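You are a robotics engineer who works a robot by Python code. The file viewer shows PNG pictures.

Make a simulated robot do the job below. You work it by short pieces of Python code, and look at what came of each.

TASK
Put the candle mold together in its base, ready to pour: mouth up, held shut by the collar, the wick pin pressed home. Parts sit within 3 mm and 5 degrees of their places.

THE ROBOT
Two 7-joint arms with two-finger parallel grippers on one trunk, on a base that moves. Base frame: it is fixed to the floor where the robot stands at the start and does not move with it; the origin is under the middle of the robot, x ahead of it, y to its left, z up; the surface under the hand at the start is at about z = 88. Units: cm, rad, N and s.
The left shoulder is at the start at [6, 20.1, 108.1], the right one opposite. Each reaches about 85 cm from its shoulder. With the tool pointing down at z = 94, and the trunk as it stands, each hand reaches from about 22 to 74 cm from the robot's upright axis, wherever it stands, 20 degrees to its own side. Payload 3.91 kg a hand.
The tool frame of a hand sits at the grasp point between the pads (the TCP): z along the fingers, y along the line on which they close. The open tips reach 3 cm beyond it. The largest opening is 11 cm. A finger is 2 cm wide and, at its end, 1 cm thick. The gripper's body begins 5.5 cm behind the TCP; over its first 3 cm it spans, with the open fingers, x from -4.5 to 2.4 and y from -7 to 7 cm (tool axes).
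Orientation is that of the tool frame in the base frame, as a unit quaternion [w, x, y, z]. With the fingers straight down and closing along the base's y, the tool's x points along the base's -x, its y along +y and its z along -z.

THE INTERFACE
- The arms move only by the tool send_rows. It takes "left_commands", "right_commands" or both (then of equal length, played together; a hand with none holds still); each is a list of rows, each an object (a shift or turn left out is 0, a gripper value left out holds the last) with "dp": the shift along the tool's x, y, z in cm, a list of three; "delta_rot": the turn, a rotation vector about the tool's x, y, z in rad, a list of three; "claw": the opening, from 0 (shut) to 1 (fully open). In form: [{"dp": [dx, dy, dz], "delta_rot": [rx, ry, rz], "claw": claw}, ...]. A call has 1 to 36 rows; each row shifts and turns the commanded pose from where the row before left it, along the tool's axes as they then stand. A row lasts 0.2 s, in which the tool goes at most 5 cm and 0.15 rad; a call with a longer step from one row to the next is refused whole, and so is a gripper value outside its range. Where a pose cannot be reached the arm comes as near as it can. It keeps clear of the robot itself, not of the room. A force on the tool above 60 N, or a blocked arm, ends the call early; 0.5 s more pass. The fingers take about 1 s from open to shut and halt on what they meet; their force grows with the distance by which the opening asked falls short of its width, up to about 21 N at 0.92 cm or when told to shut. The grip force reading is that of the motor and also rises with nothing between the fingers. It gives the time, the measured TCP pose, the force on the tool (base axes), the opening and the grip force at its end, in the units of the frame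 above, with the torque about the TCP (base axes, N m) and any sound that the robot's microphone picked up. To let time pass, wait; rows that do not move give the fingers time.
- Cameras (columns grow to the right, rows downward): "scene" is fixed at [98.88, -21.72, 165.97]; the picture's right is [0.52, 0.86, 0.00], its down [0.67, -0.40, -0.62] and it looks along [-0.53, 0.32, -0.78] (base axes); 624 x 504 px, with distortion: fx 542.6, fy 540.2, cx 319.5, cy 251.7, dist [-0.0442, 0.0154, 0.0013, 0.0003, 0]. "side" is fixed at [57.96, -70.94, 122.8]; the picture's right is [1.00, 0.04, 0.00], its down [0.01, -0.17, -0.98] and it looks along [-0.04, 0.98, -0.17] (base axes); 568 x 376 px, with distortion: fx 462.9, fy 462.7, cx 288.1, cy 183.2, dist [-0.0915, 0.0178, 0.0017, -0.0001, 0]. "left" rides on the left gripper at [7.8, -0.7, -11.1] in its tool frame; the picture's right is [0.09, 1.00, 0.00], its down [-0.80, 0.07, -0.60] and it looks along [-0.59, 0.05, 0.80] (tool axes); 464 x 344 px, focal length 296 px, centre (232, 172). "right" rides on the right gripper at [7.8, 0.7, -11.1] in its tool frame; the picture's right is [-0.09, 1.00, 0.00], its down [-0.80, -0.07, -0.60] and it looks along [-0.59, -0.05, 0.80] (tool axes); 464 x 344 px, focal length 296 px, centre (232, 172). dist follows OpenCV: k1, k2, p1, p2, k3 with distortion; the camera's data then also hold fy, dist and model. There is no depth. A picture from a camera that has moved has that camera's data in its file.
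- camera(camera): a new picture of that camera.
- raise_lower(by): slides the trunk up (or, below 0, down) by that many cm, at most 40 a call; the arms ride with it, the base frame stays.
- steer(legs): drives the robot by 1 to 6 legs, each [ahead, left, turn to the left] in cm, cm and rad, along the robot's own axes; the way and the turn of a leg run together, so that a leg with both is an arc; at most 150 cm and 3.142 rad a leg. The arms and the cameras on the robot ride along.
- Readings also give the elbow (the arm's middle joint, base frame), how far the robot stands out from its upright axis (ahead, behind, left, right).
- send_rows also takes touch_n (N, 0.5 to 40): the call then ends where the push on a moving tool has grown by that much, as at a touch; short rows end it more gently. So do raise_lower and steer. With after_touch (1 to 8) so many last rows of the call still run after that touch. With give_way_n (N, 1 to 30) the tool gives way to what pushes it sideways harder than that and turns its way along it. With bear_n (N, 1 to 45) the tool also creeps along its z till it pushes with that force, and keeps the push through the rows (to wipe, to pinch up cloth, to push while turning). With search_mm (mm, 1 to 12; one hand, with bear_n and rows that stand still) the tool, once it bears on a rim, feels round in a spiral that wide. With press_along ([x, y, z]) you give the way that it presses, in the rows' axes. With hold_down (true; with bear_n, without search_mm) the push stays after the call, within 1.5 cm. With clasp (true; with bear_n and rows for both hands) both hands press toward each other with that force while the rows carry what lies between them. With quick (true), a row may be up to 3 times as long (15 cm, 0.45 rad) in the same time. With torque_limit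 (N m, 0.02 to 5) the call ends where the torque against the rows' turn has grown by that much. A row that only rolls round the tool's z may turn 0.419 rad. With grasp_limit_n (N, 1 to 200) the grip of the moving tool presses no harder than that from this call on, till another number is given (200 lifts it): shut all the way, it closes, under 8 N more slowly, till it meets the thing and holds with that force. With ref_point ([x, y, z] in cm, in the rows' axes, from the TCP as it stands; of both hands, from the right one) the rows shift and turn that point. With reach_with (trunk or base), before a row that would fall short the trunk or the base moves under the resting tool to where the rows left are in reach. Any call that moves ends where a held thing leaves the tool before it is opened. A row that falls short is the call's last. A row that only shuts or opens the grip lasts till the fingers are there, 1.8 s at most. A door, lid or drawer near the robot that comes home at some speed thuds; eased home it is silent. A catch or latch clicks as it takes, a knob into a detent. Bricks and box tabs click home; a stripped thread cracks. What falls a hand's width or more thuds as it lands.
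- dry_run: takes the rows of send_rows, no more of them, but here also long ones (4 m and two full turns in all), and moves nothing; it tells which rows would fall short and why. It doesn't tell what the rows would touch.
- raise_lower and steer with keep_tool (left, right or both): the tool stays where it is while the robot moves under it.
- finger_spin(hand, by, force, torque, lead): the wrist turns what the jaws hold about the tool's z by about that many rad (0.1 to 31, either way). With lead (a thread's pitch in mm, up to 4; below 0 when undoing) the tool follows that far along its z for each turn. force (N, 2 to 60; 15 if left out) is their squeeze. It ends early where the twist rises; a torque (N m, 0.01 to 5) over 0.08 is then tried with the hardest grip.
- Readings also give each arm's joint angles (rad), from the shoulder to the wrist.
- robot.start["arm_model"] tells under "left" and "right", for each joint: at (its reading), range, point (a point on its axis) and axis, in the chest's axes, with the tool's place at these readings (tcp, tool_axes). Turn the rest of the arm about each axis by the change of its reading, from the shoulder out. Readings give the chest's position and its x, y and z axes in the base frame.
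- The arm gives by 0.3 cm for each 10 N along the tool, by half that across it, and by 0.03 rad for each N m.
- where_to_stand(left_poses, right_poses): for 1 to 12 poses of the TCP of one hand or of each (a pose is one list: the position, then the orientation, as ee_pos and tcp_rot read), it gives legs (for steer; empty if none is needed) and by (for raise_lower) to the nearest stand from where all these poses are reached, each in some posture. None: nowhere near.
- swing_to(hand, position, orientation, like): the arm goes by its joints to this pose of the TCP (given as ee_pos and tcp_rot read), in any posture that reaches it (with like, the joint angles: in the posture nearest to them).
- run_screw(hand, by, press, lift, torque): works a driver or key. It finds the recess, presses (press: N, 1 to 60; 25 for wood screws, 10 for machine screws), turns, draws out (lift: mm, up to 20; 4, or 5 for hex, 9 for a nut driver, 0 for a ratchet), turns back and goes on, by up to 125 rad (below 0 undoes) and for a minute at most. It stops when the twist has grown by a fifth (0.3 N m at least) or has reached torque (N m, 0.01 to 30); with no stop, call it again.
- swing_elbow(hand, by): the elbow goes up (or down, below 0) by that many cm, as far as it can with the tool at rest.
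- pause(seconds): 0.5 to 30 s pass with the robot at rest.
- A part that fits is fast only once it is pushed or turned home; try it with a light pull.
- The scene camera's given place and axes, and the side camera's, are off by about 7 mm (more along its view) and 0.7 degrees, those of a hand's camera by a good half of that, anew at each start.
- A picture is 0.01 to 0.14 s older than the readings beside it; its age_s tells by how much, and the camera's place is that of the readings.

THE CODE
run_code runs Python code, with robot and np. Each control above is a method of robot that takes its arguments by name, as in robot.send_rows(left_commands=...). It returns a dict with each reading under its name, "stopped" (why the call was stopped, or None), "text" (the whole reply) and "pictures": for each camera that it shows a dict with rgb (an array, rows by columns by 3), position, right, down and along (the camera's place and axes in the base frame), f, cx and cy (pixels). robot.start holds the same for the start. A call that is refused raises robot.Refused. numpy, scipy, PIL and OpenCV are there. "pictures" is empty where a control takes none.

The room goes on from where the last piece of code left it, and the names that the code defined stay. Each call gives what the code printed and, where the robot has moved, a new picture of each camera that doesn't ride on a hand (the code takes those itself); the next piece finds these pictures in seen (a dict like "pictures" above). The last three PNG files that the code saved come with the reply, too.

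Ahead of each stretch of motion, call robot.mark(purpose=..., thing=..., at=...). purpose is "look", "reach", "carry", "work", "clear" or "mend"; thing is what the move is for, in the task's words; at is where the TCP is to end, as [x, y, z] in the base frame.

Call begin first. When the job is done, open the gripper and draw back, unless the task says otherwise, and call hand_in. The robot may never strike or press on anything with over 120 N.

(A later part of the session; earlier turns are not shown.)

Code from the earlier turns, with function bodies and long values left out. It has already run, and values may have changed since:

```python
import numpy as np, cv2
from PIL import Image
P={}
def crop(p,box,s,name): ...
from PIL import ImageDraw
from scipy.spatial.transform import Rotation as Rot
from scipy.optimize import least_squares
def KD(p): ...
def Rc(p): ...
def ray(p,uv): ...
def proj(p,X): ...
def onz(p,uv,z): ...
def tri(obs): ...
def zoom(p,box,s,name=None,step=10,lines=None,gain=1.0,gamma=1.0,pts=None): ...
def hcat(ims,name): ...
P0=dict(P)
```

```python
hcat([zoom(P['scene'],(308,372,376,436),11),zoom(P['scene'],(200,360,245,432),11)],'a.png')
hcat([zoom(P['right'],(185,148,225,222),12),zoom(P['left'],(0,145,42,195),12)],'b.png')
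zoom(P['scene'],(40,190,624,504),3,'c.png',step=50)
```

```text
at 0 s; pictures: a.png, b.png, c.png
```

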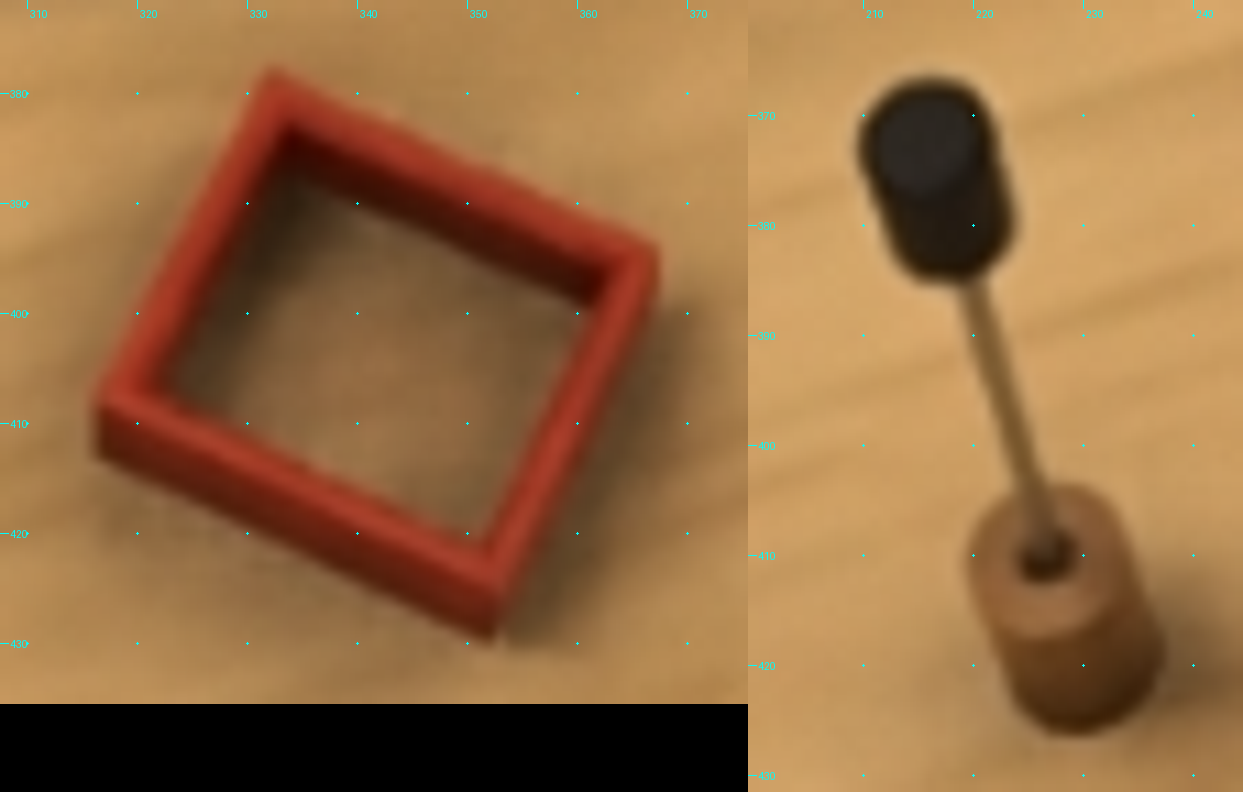

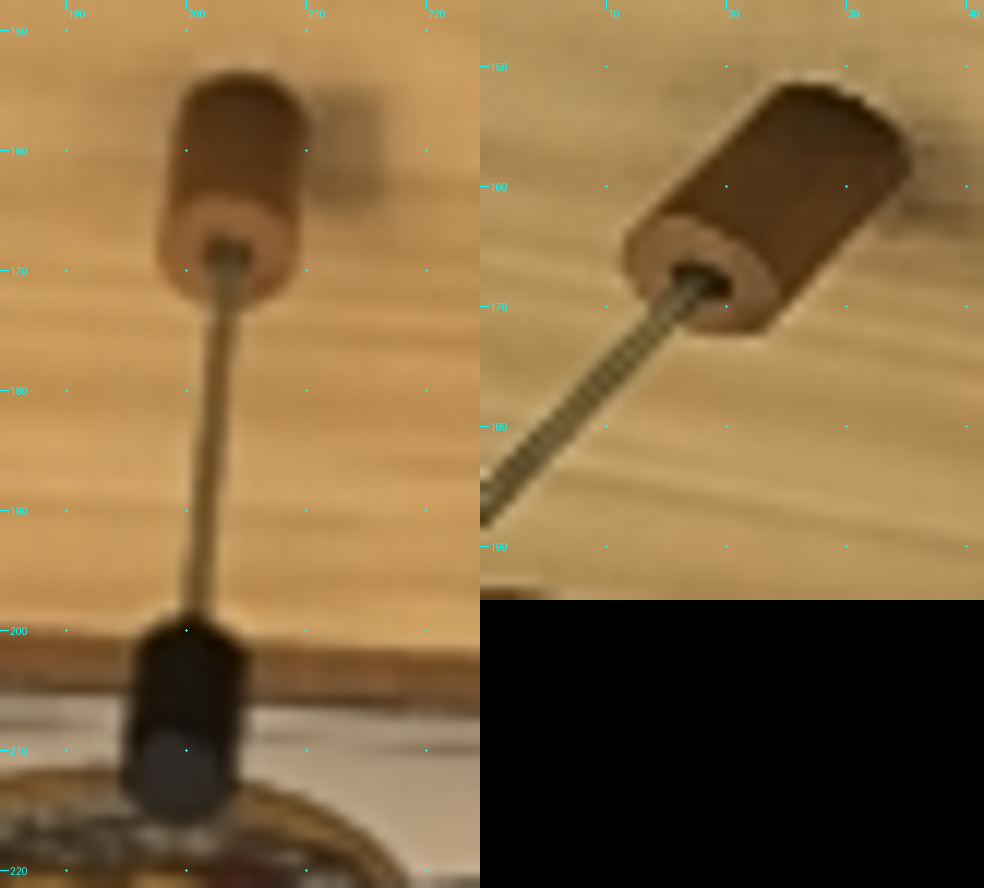

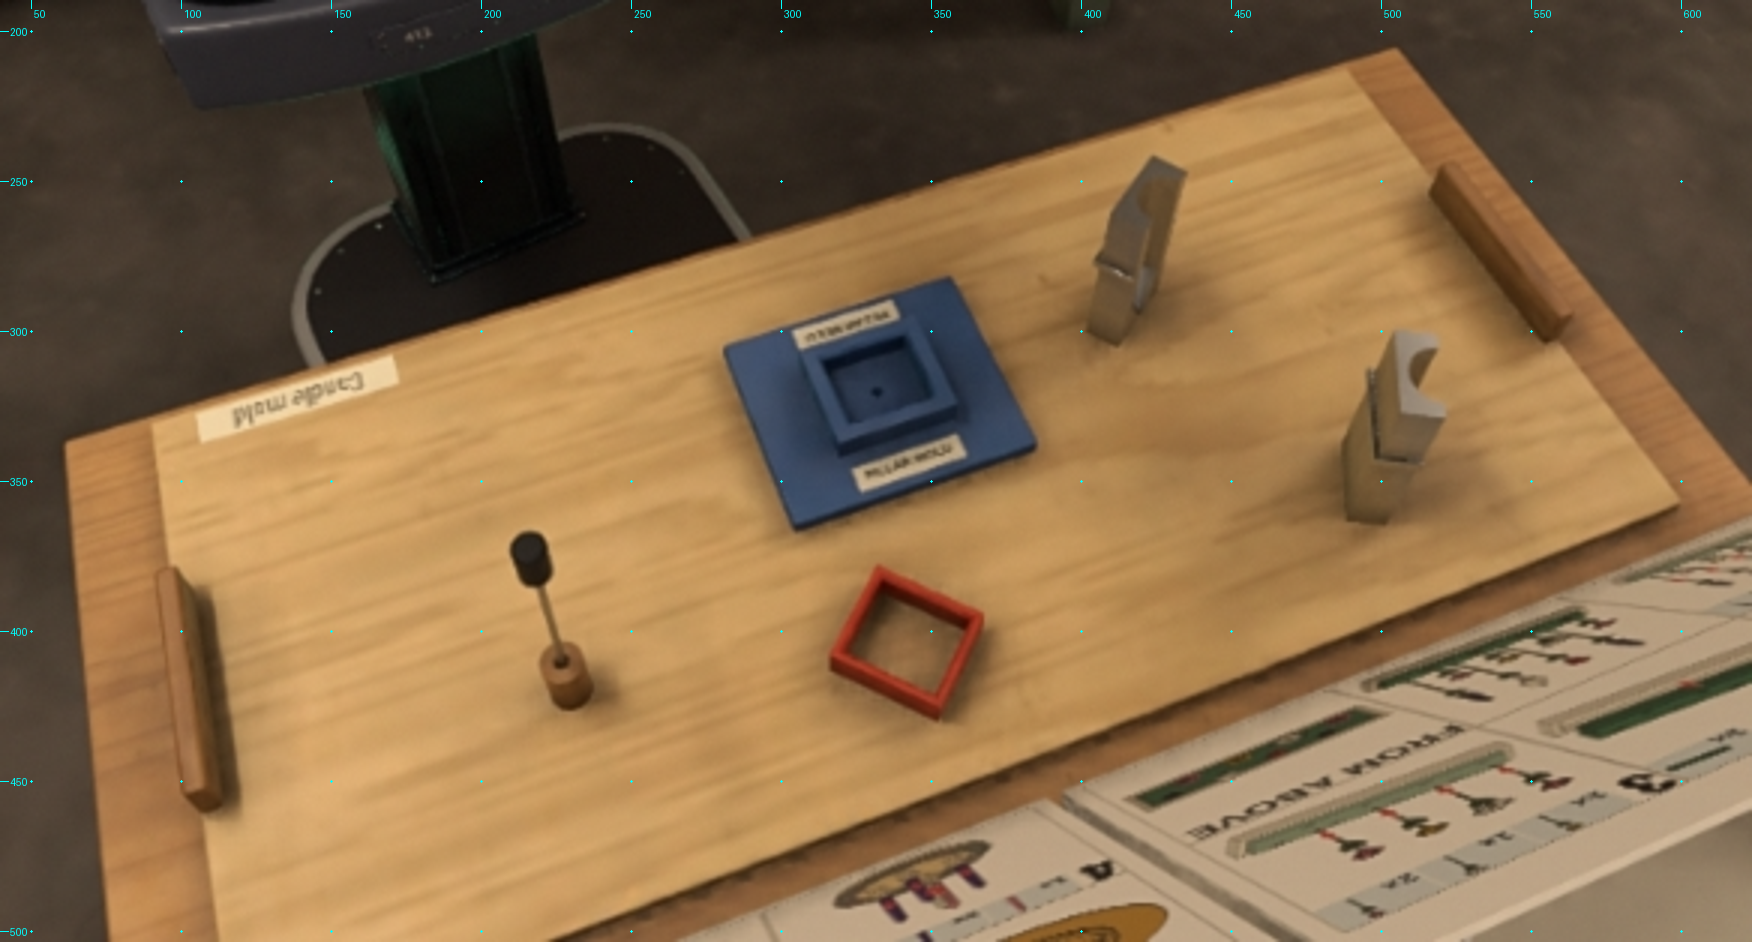

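```python
def Rz(a): return np.array([[np.cos(a),-np.sin(a),0],[np.sin(a),np.cos(a),0],[0,0,1]])
par0=dict(z0=88.,bx=48,by=6,ba=0.05,bi_u=2.3,bi_v=2.3,bo_u=3.1,bo_v=3.1,hp=1.,hr=2.6,hf=1.,l1=4,l2=5.5,lv=2.8,
 ax=50,ay=21,aa=0.4,Bx=66,By=28,Ba=1.,W=4.4,T=2.2,H=10.5,cx=62,cy=-1,ca=0.8,co=2.8,co2=2.8,ci=2.3,ci2=2.3,ch=1.8,px=56,py=-16,ph=3.5,kx=56,ky=-16,kh=14)
def model(q,key):
    k=key[0];z0=q['z0']
    if k in('rit','rot','rob','hole','lab','rib'):
        if k=='rit':L=[key[1]*q['bi_u'],key[2]*q['bi_v'],q['hr']]
        if k=='rib':L=[key[1]*q['bi_u'],key[2]*q['bi_v'],q['hf']]
        if k=='rot':L=[key[1]*q['bo_u'],key[2]*q['bo_v'],q['hr']]
        if k=='rob':L=[key[1]*q['bo_u'],key[2]*q['bo_v'],q['hp']]
        if k=='hole':L=[0,0,q['hf']]
        if k=='lab':L=[np.sign(key[1])*(q['l1'] if abs(key[1])==1 else q['l2']),key[2]*q['lv'],q['hp']]
        return np.array([q['bx'],q['by'],z0])+Rz(q['ba'])@L
    if k in 'AB':
        c=(q['ax'],q['ay'],q['aa']) if k=='A' else (q['Bx'],q['By'],q['Ba'])
        L=[q['T']/2*key[1],q['W']/2*key[2],q['H']*key[3]]
        return np.array([c[0],c[1],z0])+Rz(c[2])@L
    if k in('co','ci'):
        s=[(-1,1),(1,1),(1,-1),(-1,-1)][key[1]]
        return np.array([q['cx'],q['cy'],z0])+Rz(q['ca'])@[s[0]*q[k],s[1]*q[k+'2'],q['ch']*key[2]]
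    if k=='ph':return np.array([q['px'],q['py'],z0+q['ph']])
    if k=='kt':return np.array([q['kx'],q['ky'],z0+q['kh']])
OBS={'scene':[(('rit',-1,-1),(312.7,309.7)),(('rit',-1,1),(341.7,301)),(('rit',1,1),(350.7,321.8)),(('rit',1,-1),(322.3,331)),
 (('rot',1,-1),(319.3,337.3)),(('rot',1,1),(358.5,324.3)),(('rob',1,-1),(319.3,342.3)),(('hole',),(331.8,320.2)),
 (('lab',-2,-1),(303.5,299.8)),(('lab',-2,1),(337,289.2)),(('lab',1,-1),(323.4,345.8)),(('lab',1,1),(358.5,334)),(('lab',2,1),(362,341.8)),(('lab',2,-1),(326.8,354)),
 (('A',-1,1,1),(423.8,241.2)),(('A',1,1,1),(435.5,246.8)),(('A',-1,-1,1),(409.8,260.5)),(('A',-1,-1,0),(401.3,300.2)),(('A',1,-1,0),(412.3,305.3)),
 (('B',-1,1,1),(504,299.5)),(('B',1,1,1),(518,301)),(('B',-1,-1,1),(506.5,327.3)),(('B',1,-1,1),(521.7,328.7)),(('B',-1,1,0),(486.3,337)),(('B',-1,-1,0),(488,363.3)),(('B',1,-1,0),(501.7,364.7)),
 (('co',0,1),(332.3,377.5)),(('co',1,1),(367.5,394)),(('co',2,1),(353,424.5)),(('co',3,1),(316,407.5)),(('co',3,0),(316,412.8)),(('co',2,0),(352.3,430.2)),
 (('ci',0,1),(333.6,382.5)),(('ci',1,1),(363,396)),(('ci',2,1),(351,421.3)),(('ci',3,1),(321,407)),(('ph',),(226.4,410.2)),(('kt',),(215.4,372))],
'side':[(('rit',-1,-1),(295,293)),(('rit',1,-1),(321.5,295)),(('rit',1,1),(324.3,284.3)),(('rit',-1,1),(299.3,282.5)),
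 (('rot',-1,-1),(287.8,294.3)),(('rot',1,-1),(325.7,297.5)),(('rot',1,1),(330,282)),(('rot',-1,1),(295.7,279.6)),(('rob',-1,-1),(287.6,303.2)),(('rob',1,-1),(325.3,306.4)),
 (('lab',-2,-1),(274.5,300.8)),(('lab',-1,-1),(283.3,301.5)),(('lab',-1,1),(289.7,287.6)),(('lab',-2,1),(282.5,287)),(('lab',1,-1),(330.5,306)),(('lab',2,-1),(339.5,306.6)),(('lab',2,1),(342.7,292.2)),(('lab',1,1),(334.8,291.6)),
 (('A',-1,1,1),(308.8,217)),(('A',-1,-1,1),(319.5,222.3)),(('A',1,-1,1),(329,221.3)),(('A',-1,1,0),(308.2,268.3)),(('A',-1,-1,0),(318.5,275.5)),(('A',1,-1,0),(327.7,274.3)),
 (('B',-1,1,1),(380.5,213.2)),(('B',-1,-1,1),(401,217)),(('B',1,-1,1),(405.5,215.3)),(('B',-1,1,0),(378.3,263.2)),(('B',-1,-1,0),(398.3,268.3)),(('B',1,-1,0),(402.5,266)),
 (('co',0,1),(367.7,307.3)),(('co',1,1),(394.5,299)),(('co',2,1),(418,311)),(('co',3,1),(390.3,320)),(('co',0,0),(367.2,318.3)),(('co',3,0),(390,332.3)),(('co',2,0),(417.4,322)),
 (('ph',),(363.3,350.8)),(('kt',),(364.8,264))],
'left':[(('lab',-2,-1),(128.6,104.1)),(('lab',-2,1),(167.5,112.7)),(('lab',-1,1),(166.3,120.8)),(('lab',-1,-1),(127.5,112.3)),(('lab',2,1),(159.5,166.4)),(('hole',),(145.2,137.3)),
 (('rob',-1,-1),(124.6,116.6)),(('rob',-1,1),(167.5,126)),(('rot',-1,1),(166.5,130.8)),(('rit',1,1),(156.8,155.8)),(('rit',-1,1),(160.3,134.4)),
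 (('A',-1,-1,0),(220.7,149)),(('A',-1,1,0),(246.3,140.5)),(('A',-1,-1,1),(219,189)),(('A',-1,1,1),(250.3,180.2)),(('A',1,-1,1),(224.2,199.2)),(('A',1,1,1),(254.2,191.2)),
 (('B',-1,-1,0),(238.5,217)),(('B',-1,1,0),(254,205.3)),(('B',1,1,0),(261.3,210.3)),
 (('co',2,1),(117.5,210.5)),(('co',1,1),(138.3,201.3)),(('co',1,0),(140.7,195.5)),(('ph',),(17.8,167.5))],
'right':[(('lab',-2,-1),(314.5,87.5)),(('lab',-2,1),(352.2,90.4)),(('lab',-1,1),(349.3,99.7)),(('lab',-1,-1),(312.2,96.6)),(('lab',2,-1),(299.8,146.4)),(('hole',),(324,120.2)),
 (('rob',-1,-1),(309,101.8)),(('rob',-1,1),(350,104.8)),(('rot',-1,-1),(310.3,105.5)),(('rot',-1,1),(352.3,108.3)),(('rit',1,-1),(309,134.3)),(('rit',-1,-1),(314.3,110.5)),
 (('A',-1,-1,0),(396,121)),(('A',-1,1,0),(424.8,107.8)),(('A',-1,-1,1),(430,155.8)),(('A',1,-1,1),(433,166.5)),(('B',-1,1,0),(420,177.3)),(('B',1,1,0),(426,181)),
 (('co',0,0),(289,163.3)),(('co',3,0),(266.3,177)),(('co',3,1),(267.3,182.7)),(('co',2,1),(284,200.3)),(('co',1,1),(306.5,188)),(('ph',),(203.5,168.7)),(('kt',),(199.5,212))]}
VIEWS=[(c,P0[c],OBS[c]) for c in OBS]
CAMS=['scene','side','left','right']
def corr(p,e):
    R=Rc(p); q=dict(p); q['position']=np.array(p['position'])+R.T@e[:3]
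    R2=Rot.from_rotvec(e[3:]).as_matrix()@R
    q['right'],q['down'],q['along']=R2; return q
def BA(views,par,extra=None):
    names=list(par); n=len(names)
    def res(x):
        q=dict(zip(names,x[:n])); E={c:x[n+6*i:n+6*i+6] for i,c in enumerate(CAMS)}; r=[]
        for c,p,obs in views:
            pc=corr(p,E[c]); X=np.array([model(q,k) for k,_ in obs]); r.append(((proj(pc,X)-np.array([u for _,u in obs]))/0.5).ravel())
        for c in CAMS:
            f=1 if c in('scene','side') else .55
            r.append(E[c]/(np.array([.4,.4,.6,.007,.007,.007])*f))
        r.append((x[:n]-np.array([par[k] for k in names]))/100)
        if extra: r.append(extra(q,E))
        return np.concatenate(r)
    s=least_squares(res,np.r_[[par[k] for k in names],np.zeros(24)],loss='soft_l1')
    C=np.linalg.inv(s.jac.T@s.jac); sd=np.sqrt(np.diag(C))
    q=dict(zip(names,s.x[:n]));E={c:s.x[n+6*i:n+6*i+6] for i,c in enumerate(CAMS)}
    return q,E,dict(zip(names,sd)),s
q,E,sd,s=BA(VIEWS,par0)
print({k:(round(v,3),round(sd[k],3)) for k,v in q.items()}); print({c:np.round(e,4) for c,e in E.items()}); print(np.sqrt(np.mean(s.fun**2))*.5)
for c,p,obs in VIEWS:
    pc=corr(p,E[c])
    for k,u in obs:
        e=proj(pc,model(q,k))[0]-u
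        if np.linalg.norm(e)>0.9: print(c,k,np.round(e,1))
```

```text
{'z0': (np.float64(88.778), np.float64(0.345)), 'bx': (np.float64(59.356), np.float64(0.231)), 'by': (np.float64(3.325), np.float64(0.244)), 'ba': (np.float64(-0.169), np.float64(0.004)), 'bi_u': (np.float64(2.154), np.float64(0.038)), 'bi_v': (np.float64(2.485), np.float64(0.041)), 'bo_u': (np.float64(3.086), np.float64(0.032)), 'bo_v': (np.float64(3.386), np.float64(0.037)), 'hp': (np.float64(1.211), np.float64(0.052)), 'hr': (np.float64(2.669), np.float64(0.059)), 'hf': (np.float64(1.157), np.float64(0.105)), 'l1': (np.float64(3.958), np.float64(0.04)), 'l2': (np.float64(5.428), np.float64(0.042)), 'lv': (np.float64(3.023), np.float64(0.028)), 'ax': (np.float64(61.203), np.float64(0.252)), 'ay': (np.float64(18.692), np.float64(0.28)), 'aa': (np.float64(0.445), np.float64(0.01)), 'Bx': (np.float64(76.778), np.float64(0.305)), 'By': (np.float64(23.102), np.float64(0.304)), 'Ba': (np.float64(0.915), np.float64(0.011)), 'W': (np.float64(4.748), np.float64(0.046)), 'T': (np.float64(2.089), np.float64(0.039)), 'H': (np.float64(10.988), np.float64(0.081)), 'cx': (np.float64(72.366), np.float64(0.262)), 'cy': (np.float64(-2.791), np.float64(0.24)), 'ca': (np.float64(0.578), np.float64(0.006)), 'co': (np.float64(2.923), np.float64(0.029)), 'co2': (np.float64(2.614), np.float64(0.028)), 'ci': (np.float64(2.401), np.float64(0.042)), 'ci2': (np.float64(2.147), np.float64(0.052)), 'ch': (np.float64(1.921), np.float64(0.057)), 'px': (np.float64(65.795), np.float64(0.235)), 'py': (np.float64(-18.085), np.float64(0.252)), 'ph': (np.float64(3.437), np.float64(0.09)), 'kx': (np.float64(65.568), np.float64(0.228)), 'ky': (np.float64(-17.783), np.float64(0.243)), 'kh': (np.float64(14.775), np.float64(0.131))}
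{'scene': array([-0.0651,  0.045 , -0.2526, -0.0041,  0.0124,  0.0097]), 'side': array([ 0.1108,  0.1378, -0.0285, -0.0016, -0.0056,  0.0033]), 'left': array([-0.1651, -0.0087, -0.6265,  0.0081, -0.001 , -0.0022]), 'right': array([ 0.3232, -0.0409,  0.1679, -0.    , -0.0016, -0.0031])}
0.26776575993273893
side ('rit', 1, -1) [-1.2  0.3]
right ('rit', -1, -1) [0.7 0.7]
at 0 s; pictures: none, as the robot has not moved
```

```python
q={k:float(v) for k,v in q.items()}
S=corr(P0['scene'],E['scene']);SD=corr(P0['side'],E['side'])
for n,uv in dict(fl=(505,205.5),fr=(61.5,337),tray_far=(599,358),poster1=(624,362),poster2=(390,456),poster3=(270,503)).items(): print(n,np.round(onz(S,uv,88),1))
# poster plane, from side view
for uv in [(426,243),(497,141),(568,165),(462,376)]:
    o,d=ray(SD,uv); print(uv,[np.round(o+d*(y-o[1])/d[1],1) for y in (-20,10,45)])
def Rt(psi): return Rz(psi)@np.diag([-1.,1,-1])
def quat(R):
    x,y,z,w=Rot.from_matrix(R).as_quat(); return [w,x,y,z]
def pose(p,psi): return [float(v) for v in list(p)+quat(Rt(psi))]
z0=q['z0'];ba=q['ba']
LP=[pose((76.8,23.1,99.3),q['Ba']-np.pi),pose((76.8,23.1,108),q['Ba']-np.pi),pose((61.2,18.7,99.3),q['aa']),pose((60.4,3.1,100.5),ba),pose((58.3,3.5,100.5),ba),pose((60.4,3.1,108),ba)]
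RP=[pose((72.4,-2.8,92),q['ca']-np.pi/2),pose((72.4,-2.8,106),q['ca']-np.pi/2),pose((59.4,3.3,99),ba),pose((65.7,-17.9,105),ba),pose((65.7,-17.9,119),ba),pose((59.4,3.3,119),ba)]
r=robot.where_to_stand(left_poses=LP,right_poses=RP);print(r['text'])
print(robot.start['text'])
```

```text
fl [52.9 47.6 88. ]
fr [ 38.5 -36.4  88. ]
tray_far [86.3 37.3 88. ]
poster1 [88.9 40.3 88. ]
poster2 [81.9 -0.6 88. ]
poster3 [ 78.9 -18.2  88. ]
(426, 243) [array([ 72.2, -20. , 106.9]), array([80.5, 10. , 97.7]), array([90.2, 45. , 86.9])]
(497, 141) [array([ 79.5, -20. , 118.7]), array([ 92. ,  10. , 116.4]), array([106.7,  45. , 113.6])]
(568, 165) [array([ 87.9, -20. , 116.1]), array([105.4,  10. , 112.3]), array([125.9,  45. , 107.8])]
(462, 376) [array([ 77.8, -20. ,  89.9]), array([89.4, 10. , 70.7]), array([102.9,  45. ,  48.2])]
legs: [[15.0, 0.0, 0.0]]
by: 0.0
time: 0.0
left_ee_pos: [41.52, 16.29, 121.45]
left_tcp_rot: [-0.001, 0.0, 1.0, 0.0]
left_wrist_force: [-0.5, 1.2, 0.1]
left_wrist_torque: [0.03, 0.02, 0.01]
left_grip_width: 10.98
left_finger_force: 0.1
left_joint angles: [-0.387, 0.22, 0.024, 1.429, -0.326, 1.635, 0.415]
left_elbow: [12.8, 28.62, 140.17]
right_ee_pos: [42.95, -11.36, 124.16]
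right_tcp_rot: [0.0, 0.0, 1.0, -0.001]
right_wrist_force: [1.8, 0.4, 0.4]
right_wrist_torque: [-0.01, 0.04, -0.02]
right_grip_width: 10.99
right_finger_force: 0.0
right_joint angles: [-0.866, 0.368, -0.515, 1.248, -0.148, 1.696, 0.36]
right_elbow: [13.86, -22.32, 140.79]
trunk travel left (down, up): [-52.5, 6.5]
robot x, y, heading: [-0.34, -0.17, -0.003]
stands out: [47.9, 28.7, 36.2, 29.9]
chest position: [0.21, 0.05, 108.11]
chest axes: [[1.0, 0.0, -0.0015], [0.0, 1.0, -0.0002], [0.0015, 0.0002, 1.0]]
at 0 s; pictures: scene, side
```

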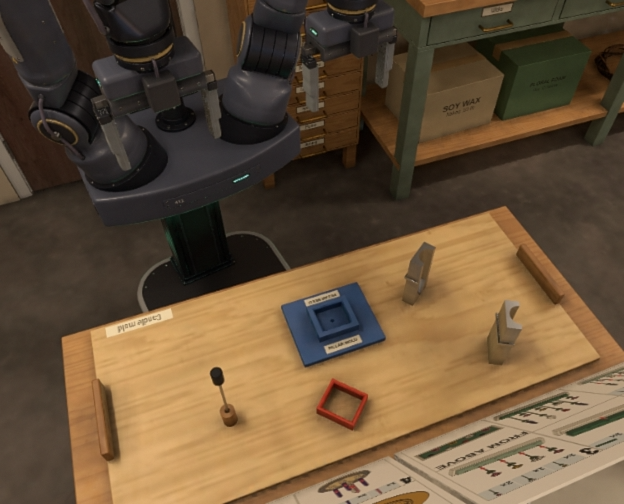

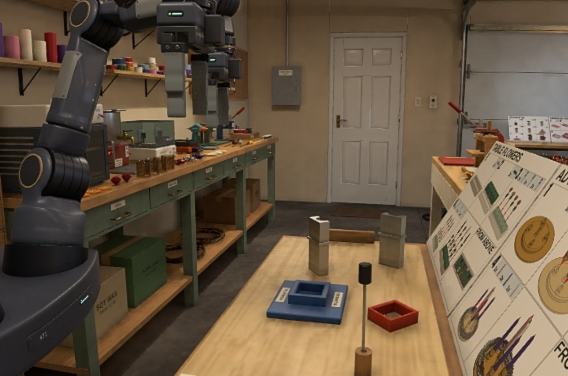

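```python
zoom(P0['scene'],(50,80,340,350),5,'a.png',step=20,gain=1.8,gamma=.8)
zoom(P0['side'],(0,220,290,376),5,'b.png',step=20,gain=1.8,gamma=.8)
hcat([zoom(P0['left'],(0,0,464,150),4,step=20,gain=1.5,gamma=.8)],'c.png')
```

```text
at 0 s; pictures: a.png, b.png, c.png
```

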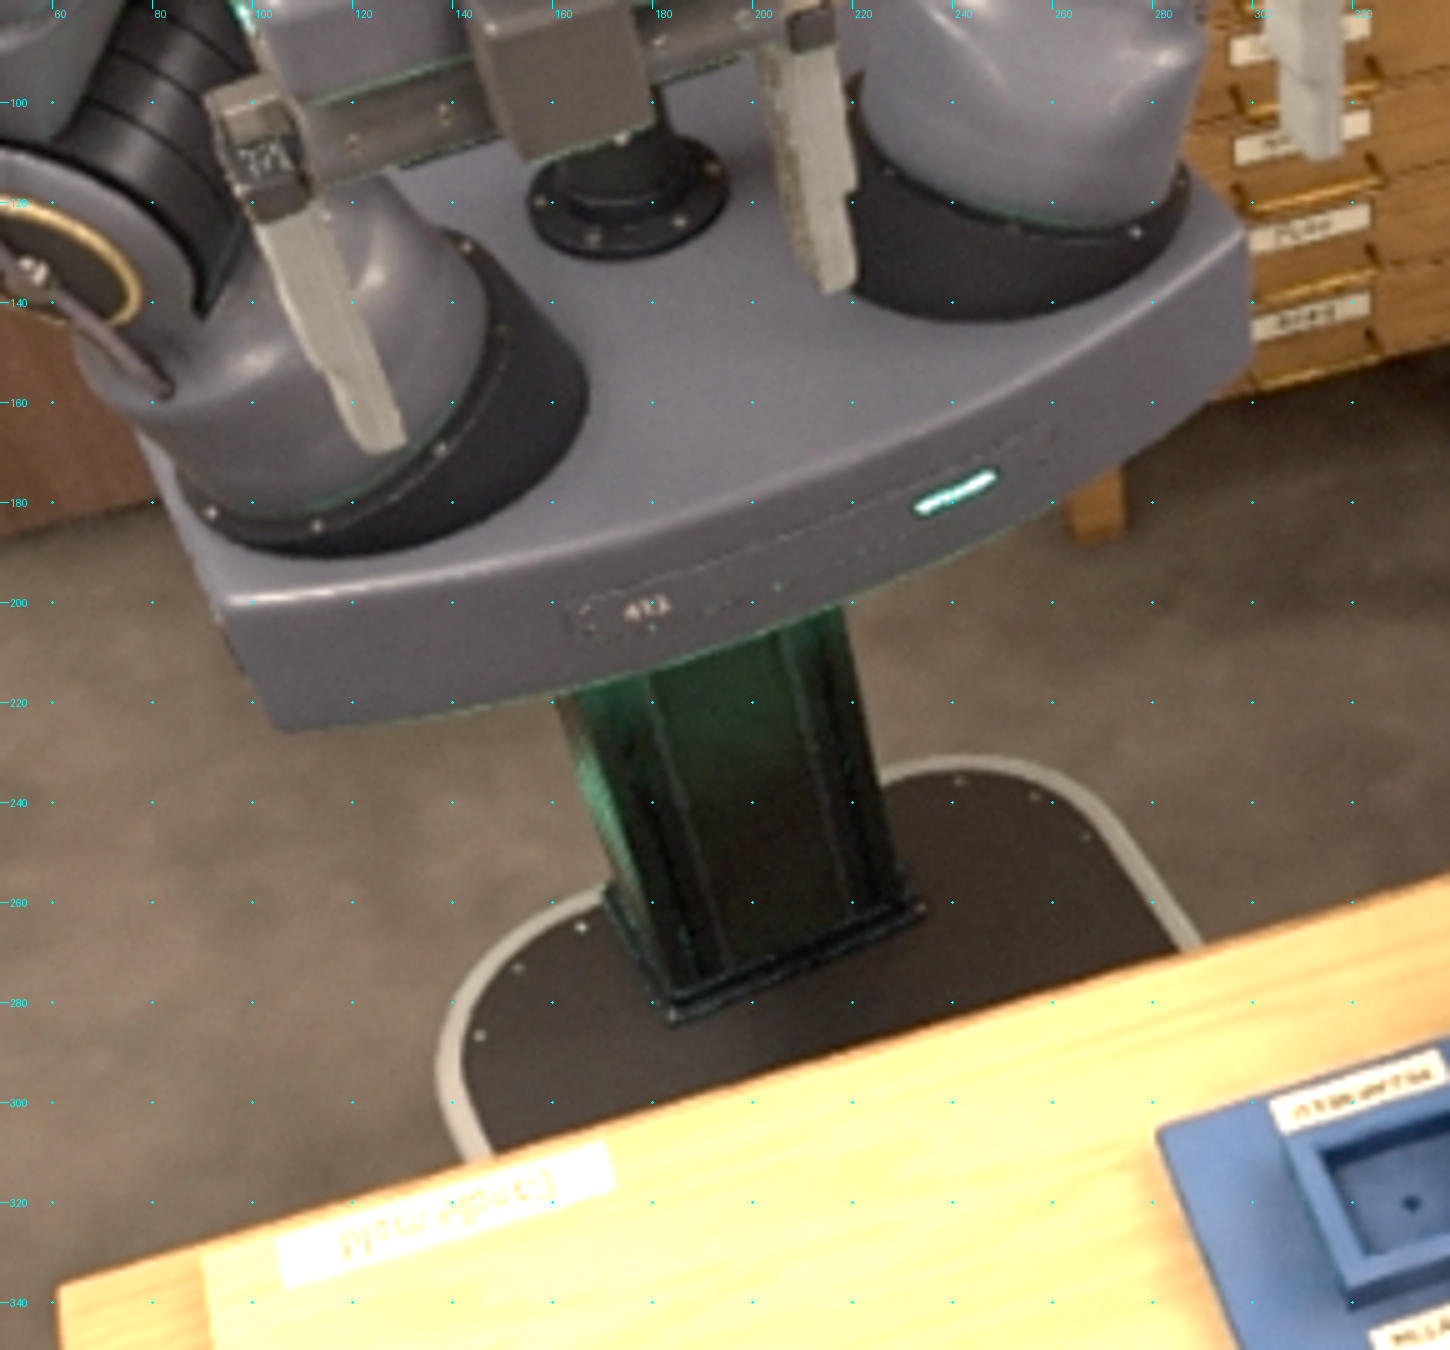

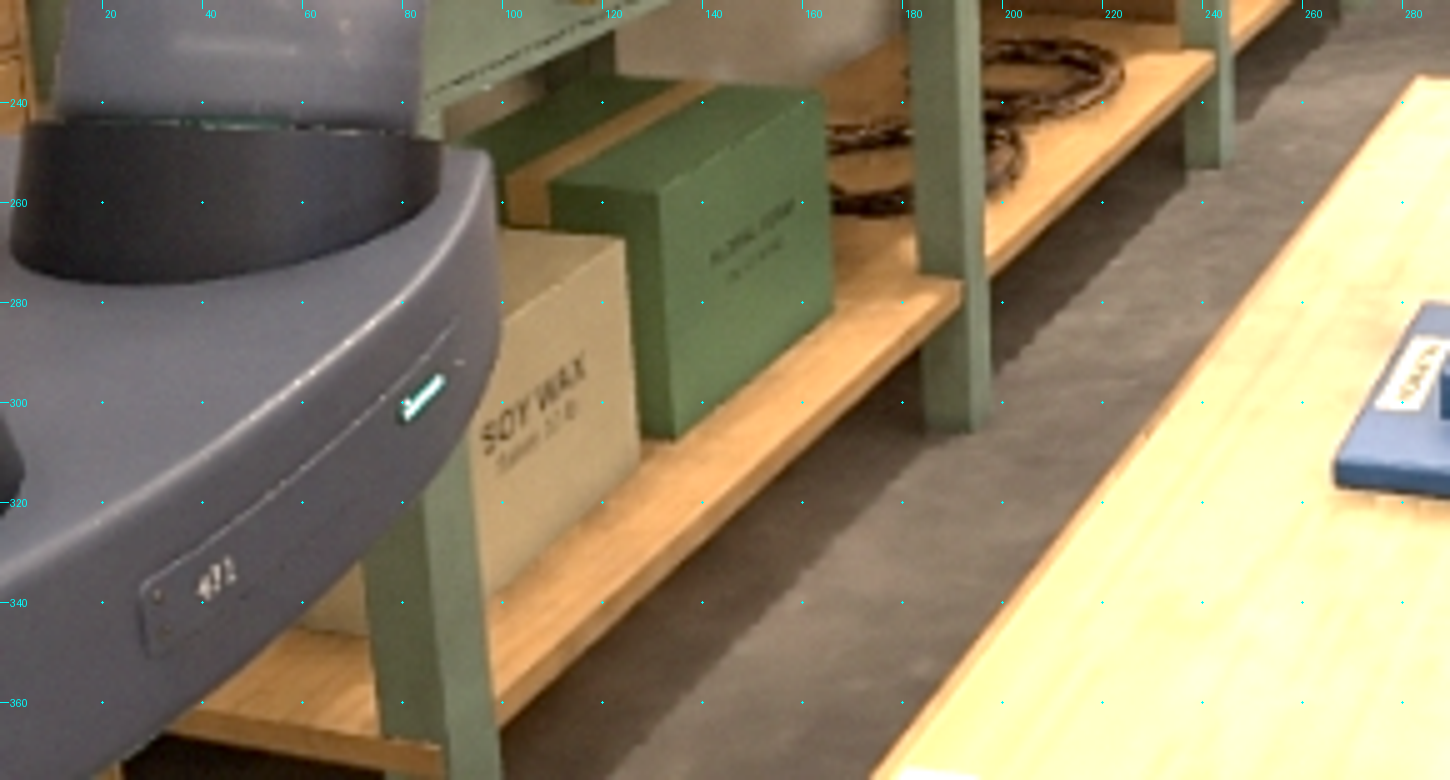

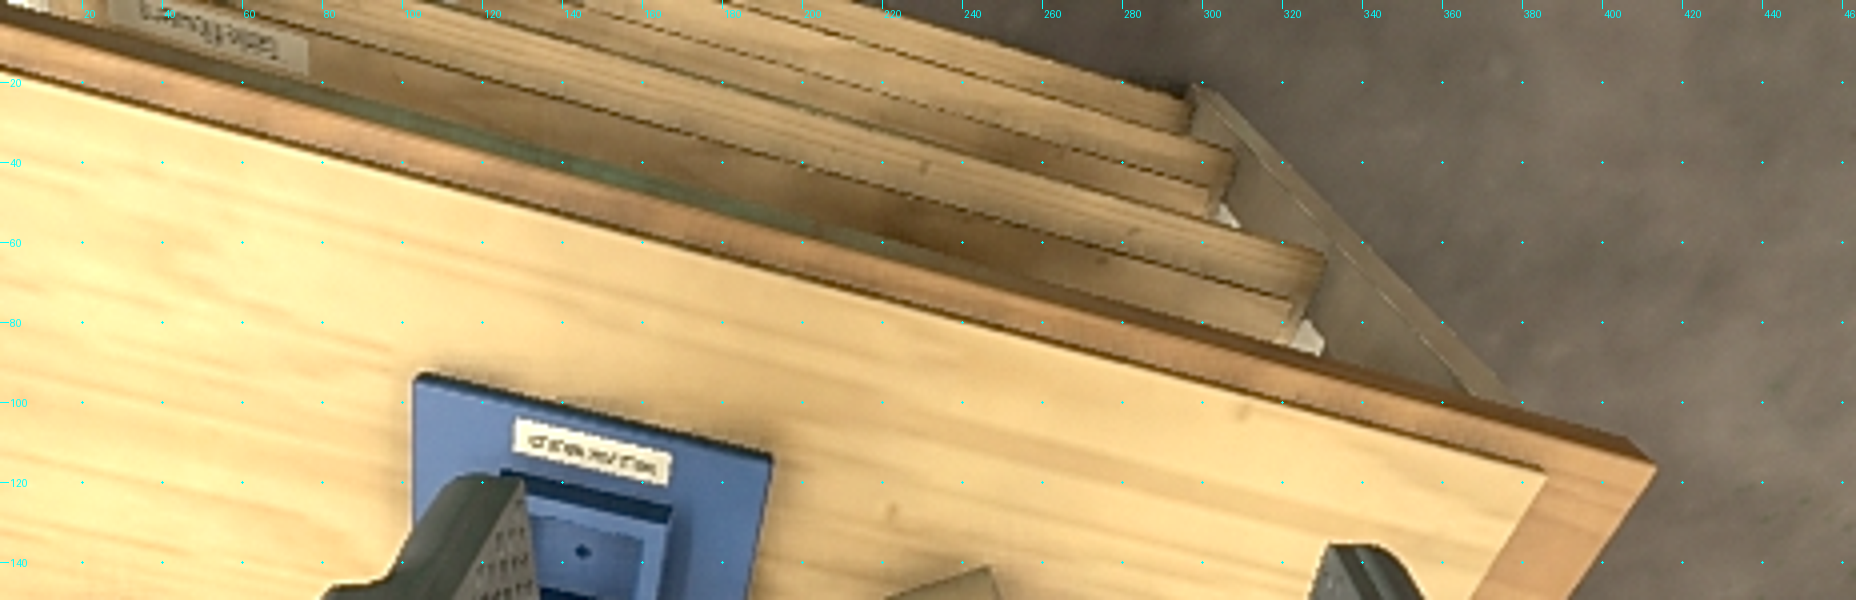

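```python
print('chest logo',tri([(S,(179,201)),(SD,(43,335))]),tri([(S,(240.5,178)),(SD,(84,299))]))
for z in (20,25,30): print(z,[np.round(onz(S,uv,z),1) for uv in [(137,293),(142,311),(290,268),(243,231),(170,257)]])
L0=corr(P0['left'],E['left'])
print('rack foot',onz(L0,(298,21),0),onz(L0,(298,21),8),onz(L0,(377,99),85), onz(L0,(413,116),88))
AM=robot.start['arm_model']
def fk(side,j):
    m=AM[side];T=np.eye(4)
    for a,p,ax,v in zip(m['at'],m['point'],m['axis'],j):
        ax=np.array(ax)/np.linalg.norm(ax);R=Rot.from_rotvec(ax*(v-a)).as_matrix();M=np.eye(4);M[:3,:3]=R;M[:3,3]=np.array(p)-R@p;T=T@M
    return T[:3,:3]@m['tcp']+T[:3,3],T[:3,:3]@np.array(m['tool_axes']).T
def ik(side,p,R,chest,j0=None):
    m=AM[side];j0=np.array(m['at'] if j0 is None else j0);lo,hi=np.array(m['range']).T
    def f(j):
        a,b=fk(side,j);return np.r_[a+chest-p,30*Rot.from_matrix(b@R.T).as_rotvec(),0.05*(j-j0)]
    s=least_squares(f,np.clip(j0,lo+1e-3,hi-1e-3),bounds=(lo,hi));return s.x,np.linalg.norm(s.fun[:6])
for dx in (11,13,15):
    ch=np.array([.21+dx,.05,108.1])
    for side,PP in(('left',LP),('right',RP)):
        for p in PP:
            R=Rot.from_quat(p[4:]+p[3:4]).as_matrix();j,e=ik(side,np.array(p[:3]),R,ch);print(dx,side,p[:3],np.round(j,2),round(e,2))
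```

```text
chest logo (array([17.96215785, -7.91759072, 87.26505153]), [array([-0. , -0.1]), array([0.1, 0.1])]) (array([18.1736559 ,  5.74879301, 87.25297848]), [array([-0. , -0.1]), array([0.1, 0.1])])
20 [array([-18.3, -23.3,  20. ]), array([-10.7, -24.1,  20. ]), array([-1.9, 25. , 20. ]), array([-25.1,  18.4,  20. ]), array([-27.1,  -8.5,  20. ])]
25 [array([-14.3, -23.2,  25. ]), array([ -6.9, -24.1,  25. ]), array([ 1.5, 23.4, 25. ]), array([-20.9,  17. ,  25. ]), array([-22.8,  -9. ,  25. ])]
30 [array([-10.3, -23.2,  30. ]), array([ -3.2, -24. ,  30. ]), array([ 5. , 21.8, 30. ]), array([-16.6,  15.6,  30. ]), array([-18.5,  -9.4,  30. ])]
rack foot [53.74676257 44.46281364  0.        ] [52.51154351 42.72089745  8.        ] [51.3256675  42.08167021 85.        ] [52.57243627 47.52973094 88.        ]
11 left [76.8, 23.1, 99.3] [ 0.07  1.05  0.28  0.71 -0.59  1.46 -2.07] 0.0
11 left [76.8, 23.1, 108.0] [-0.02  1.03  0.21  0.47 -0.53  1.69 -2.14] 0.0
11 left [61.2, 18.7, 99.3] [-0.22  0.59 -0.14  1.58 -0.32  1.03  0.72] 0.0
11 left [60.4, 3.1, 100.5] [-0.41  0.75  0.05  1.47 -0.39  1.12  0.48] 0.0
11 left [58.3, 3.5, 100.5] [-0.42  0.7   0.05  1.56 -0.39  1.08  0.51] 0.0
11 left [60.4, 3.1, 108.0] [-0.45  0.67  0.06  1.35 -0.36  1.32  0.45] 0.0
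11 right [72.4, -2.8, 92.0] [-0.54  1.22 -0.55  0.93  0.19  1.17  1.21] 0.0
11 right [72.4, -2.8, 106.0] [-0.57  1.08 -0.54  0.72  0.14  1.51  1.24] 0.0
11 right [59.4, 3.3, 99.0] [-0.82  0.9  -0.45  1.4   0.04  1.07  0.64] 0.0
11 right [65.7, -17.9, 105.0] [-0.47  0.7  -0.52  1.3  -0.03  1.23  0.23] 0.0
11 right [65.7, -17.9, 119.0] [-0.51  0.64 -0.53  0.94 -0.04  1.65  0.24] 0.0
11 right [59.4, 3.3, 119.0] [-0.87  0.77 -0.46  0.96  0.01  1.65  0.67] 0.0
13 left [76.8, 23.1, 99.3] [ 0.11  0.97  0.31  0.87 -0.62  1.4  -2.02] 0.0
13 left [76.8, 23.1, 108.0] [ 0.02  0.92  0.27  0.68 -0.56  1.61 -2.08] 0.0
13 left [61.2, 18.7, 99.3] [-0.23  0.55 -0.14  1.67 -0.33  1.    0.74] 0.0
13 left [60.4, 3.1, 100.5] [-0.43  0.7   0.05  1.55 -0.39  1.09  0.51] 0.0
13 left [58.3, 3.5, 100.5] [-0.44  0.65  0.05  1.63 -0.39  1.06  0.54] 0.0
13 left [60.4, 3.1, 108.0] [-0.46  0.62  0.07  1.43 -0.35  1.29  0.48] 0.0
13 right [72.4, -2.8, 92.0] [-0.58  1.17 -0.57  1.05  0.21  1.11  1.2 ] 0.0
13 right [72.4, -2.8, 106.0] [-0.62  1.02 -0.58  0.87  0.15  1.44  1.24] 0.0
13 right [59.4, 3.3, 99.0] [-0.86  0.86 -0.45  1.48  0.04  1.03  0.66] 0.0
13 right [65.7, -17.9, 105.0] [-0.51  0.64 -0.53  1.4  -0.04  1.2   0.25] 0.0
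13 right [65.7, -17.9, 119.0] [-0.56  0.58 -0.55  1.05 -0.06  1.62  0.25] 0.0
13 right [59.4, 3.3, 119.0] [-0.92  0.71 -0.47  1.05  0.    1.61  0.69] 0.0
15 left [76.8, 23.1, 99.3] [ 0.14  0.9   0.34  1.   -0.63  1.35 -1.97] 0.0
15 left [76.8, 23.1, 108.0] [ 0.05  0.84  0.31  0.83 -0.58  1.56 -2.03] 0.0
15 left [61.2, 18.7, 99.3] [-0.24  0.5  -0.15  1.75 -0.34  0.97  0.76] 0.0
15 left [60.4, 3.1, 100.5] [-0.44  0.66  0.05  1.62 -0.39  1.06  0.54] 0.0
15 left [58.3, 3.5, 100.5] [-0.46  0.62  0.05  1.71 -0.39  1.03  0.57] 0.0
15 left [60.4, 3.1, 108.0] [-0.48  0.57  0.07  1.51 -0.35  1.27  0.52] 0.0
15 right [72.4, -2.8, 92.0] [-0.63  1.13 -0.59  1.16  0.23  1.06  1.19] 0.0
15 right [72.4, -2.8, 106.0] [-0.68  0.97 -0.6   0.99  0.15  1.39  1.24] 0.0
15 right [59.4, 3.3, 99.0] [-0.9   0.83 -0.46  1.56  0.04  1.    0.69] 0.0
15 right [65.7, -17.9, 105.0] [-0.54  0.59 -0.55  1.48 -0.06  1.16  0.26] 0.0
15 right [65.7, -17.9, 119.0] [-0.61  0.52 -0.56  1.15 -0.08  1.59  0.27] 0.0
15 right [59.4, 3.3, 119.0] [-0.97  0.67 -0.48  1.14 -0.01  1.59  0.72] 0.0
at 0 s; pictures: none, as the robot has not moved
```

```python
robot.mark(purpose='reach',thing='far mold half',at=[52.5,16.3,121.5])
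r=robot.steer(legs=[[11,0,0]]);print(r['text'])
ST={'r':r}
def snap(cs=('left','right')):
    out={}
    for c in cs:
        r=robot.camera(camera=c);out[c]=r['pictures'][c]
        if 'left_ee_pos' in r: ST['r']=r
        if c in('left','right'):
            out[c]['tcp']=np.array(ST['r'][c+'_ee_pos']);out[c]['rot']=np.array(ST['r'][c+'_tcp_rot'])
    return out
P1=snap()
hcat([zoom(P1['left'],(0,0,464,260),2,step=50),zoom(P1['right'],(0,0,464,260),2,step=50)],'a.png')
```

```text
time: 1.8
left_ee_pos: [52.52, 16.16, 121.49]
left_tcp_rot: [-0.001, 0.0, 1.0, 0.0]
left_wrist_force: [0.4, 0.1, -0.1]
left_wrist_torque: [0.01, 0.0, 0.01]
left_grip_width: 10.98
left_finger_force: 0.0
left_joint angles: [-0.387, 0.22, 0.024, 1.428, -0.325, 1.635, 0.415]
left_elbow: [24.0, 28.74, 140.06]
right_ee_pos: [54.2, -11.29, 124.27]
right_tcp_rot: [0.0, 0.0, 1.0, -0.001]
right_wrist_force: [0.0, 0.6, 0.3]
right_wrist_torque: [0.0, 0.03, -0.02]
right_grip_width: 10.99
right_finger_force: 0.1
right_joint angles: [-0.866, 0.37, -0.515, 1.246, -0.148, 1.698, 0.36]
right_elbow: [25.01, -22.06, 140.98]
trunk travel left (down, up): [-52.5, 6.5]
robot x, y, heading: [11.16, -0.38, -0.002]
stands out: [47.9, 28.7, 36.2, 29.9]
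chest position: [11.26, 0.06, 108.1]
chest axes: [[1.0, 0.0, -0.0014], [0.0, 1.0, -0.0002], [0.0014, 0.0002, 1.0]]
at 2 s; pictures: scene, side, a.png
```

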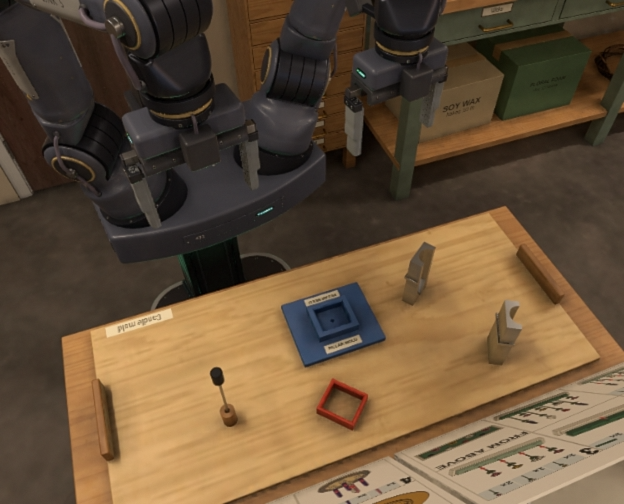

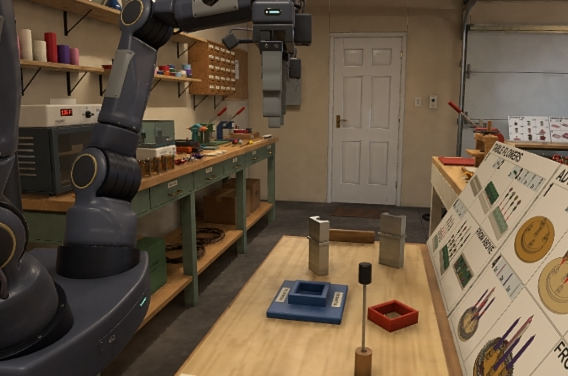

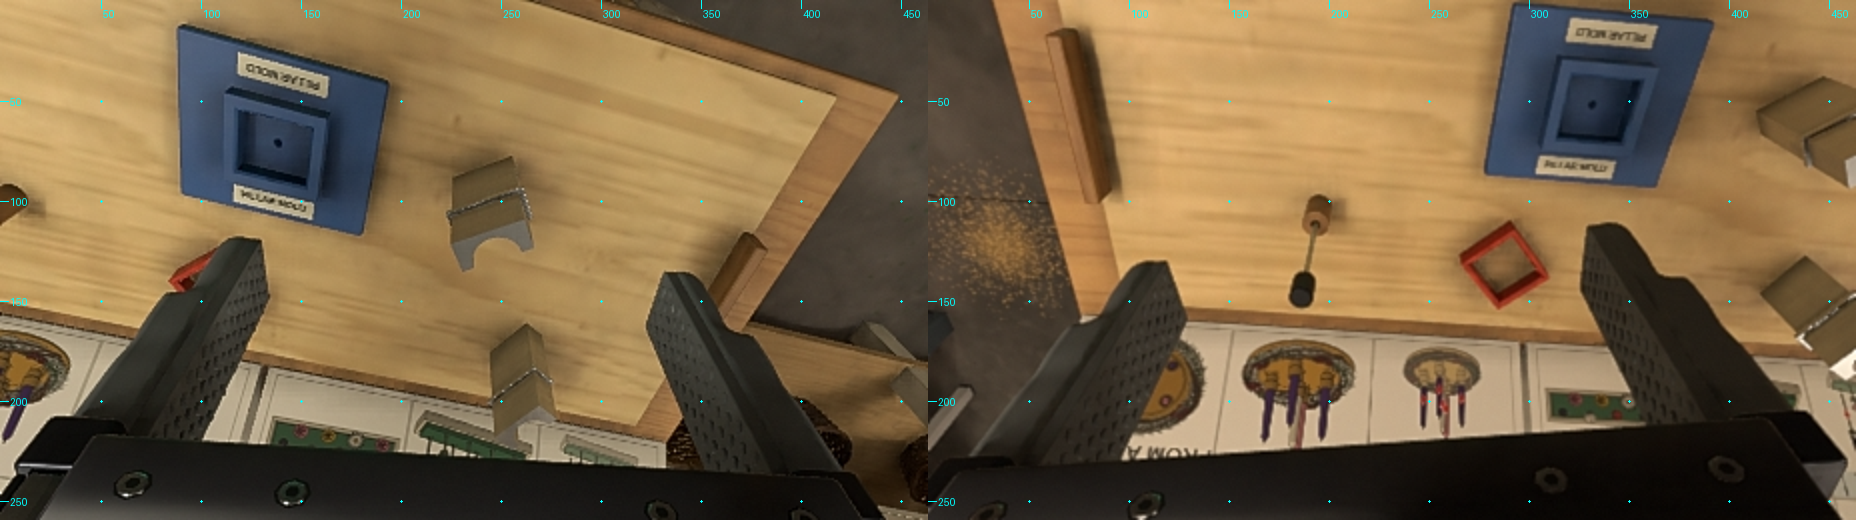

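```python
hcat([zoom(P1['left'],(105,20,172,115),11),zoom(P1['right'],(298,3,372,95),11)],'a.png')
hcat([zoom(P1['left'],(215,70,275,142),11),zoom(P1['left'],(235,155,285,230),11),zoom(P1['right'],(258,103,318,160),10)],'b.png')
hcat([zoom(P1['left'],(95,110,145,180),9,gain=1.6),zoom(P1['left'],(312,125,365,195),9,gain=1.6),zoom(P1['right'],(90,120,140,190),9,gain=1.6),zoom(P1['right'],(315,103,365,173),9,gain=1.6)],'c.png')
```

```text
at 2 s; pictures: a.png, b.png, c.png
```

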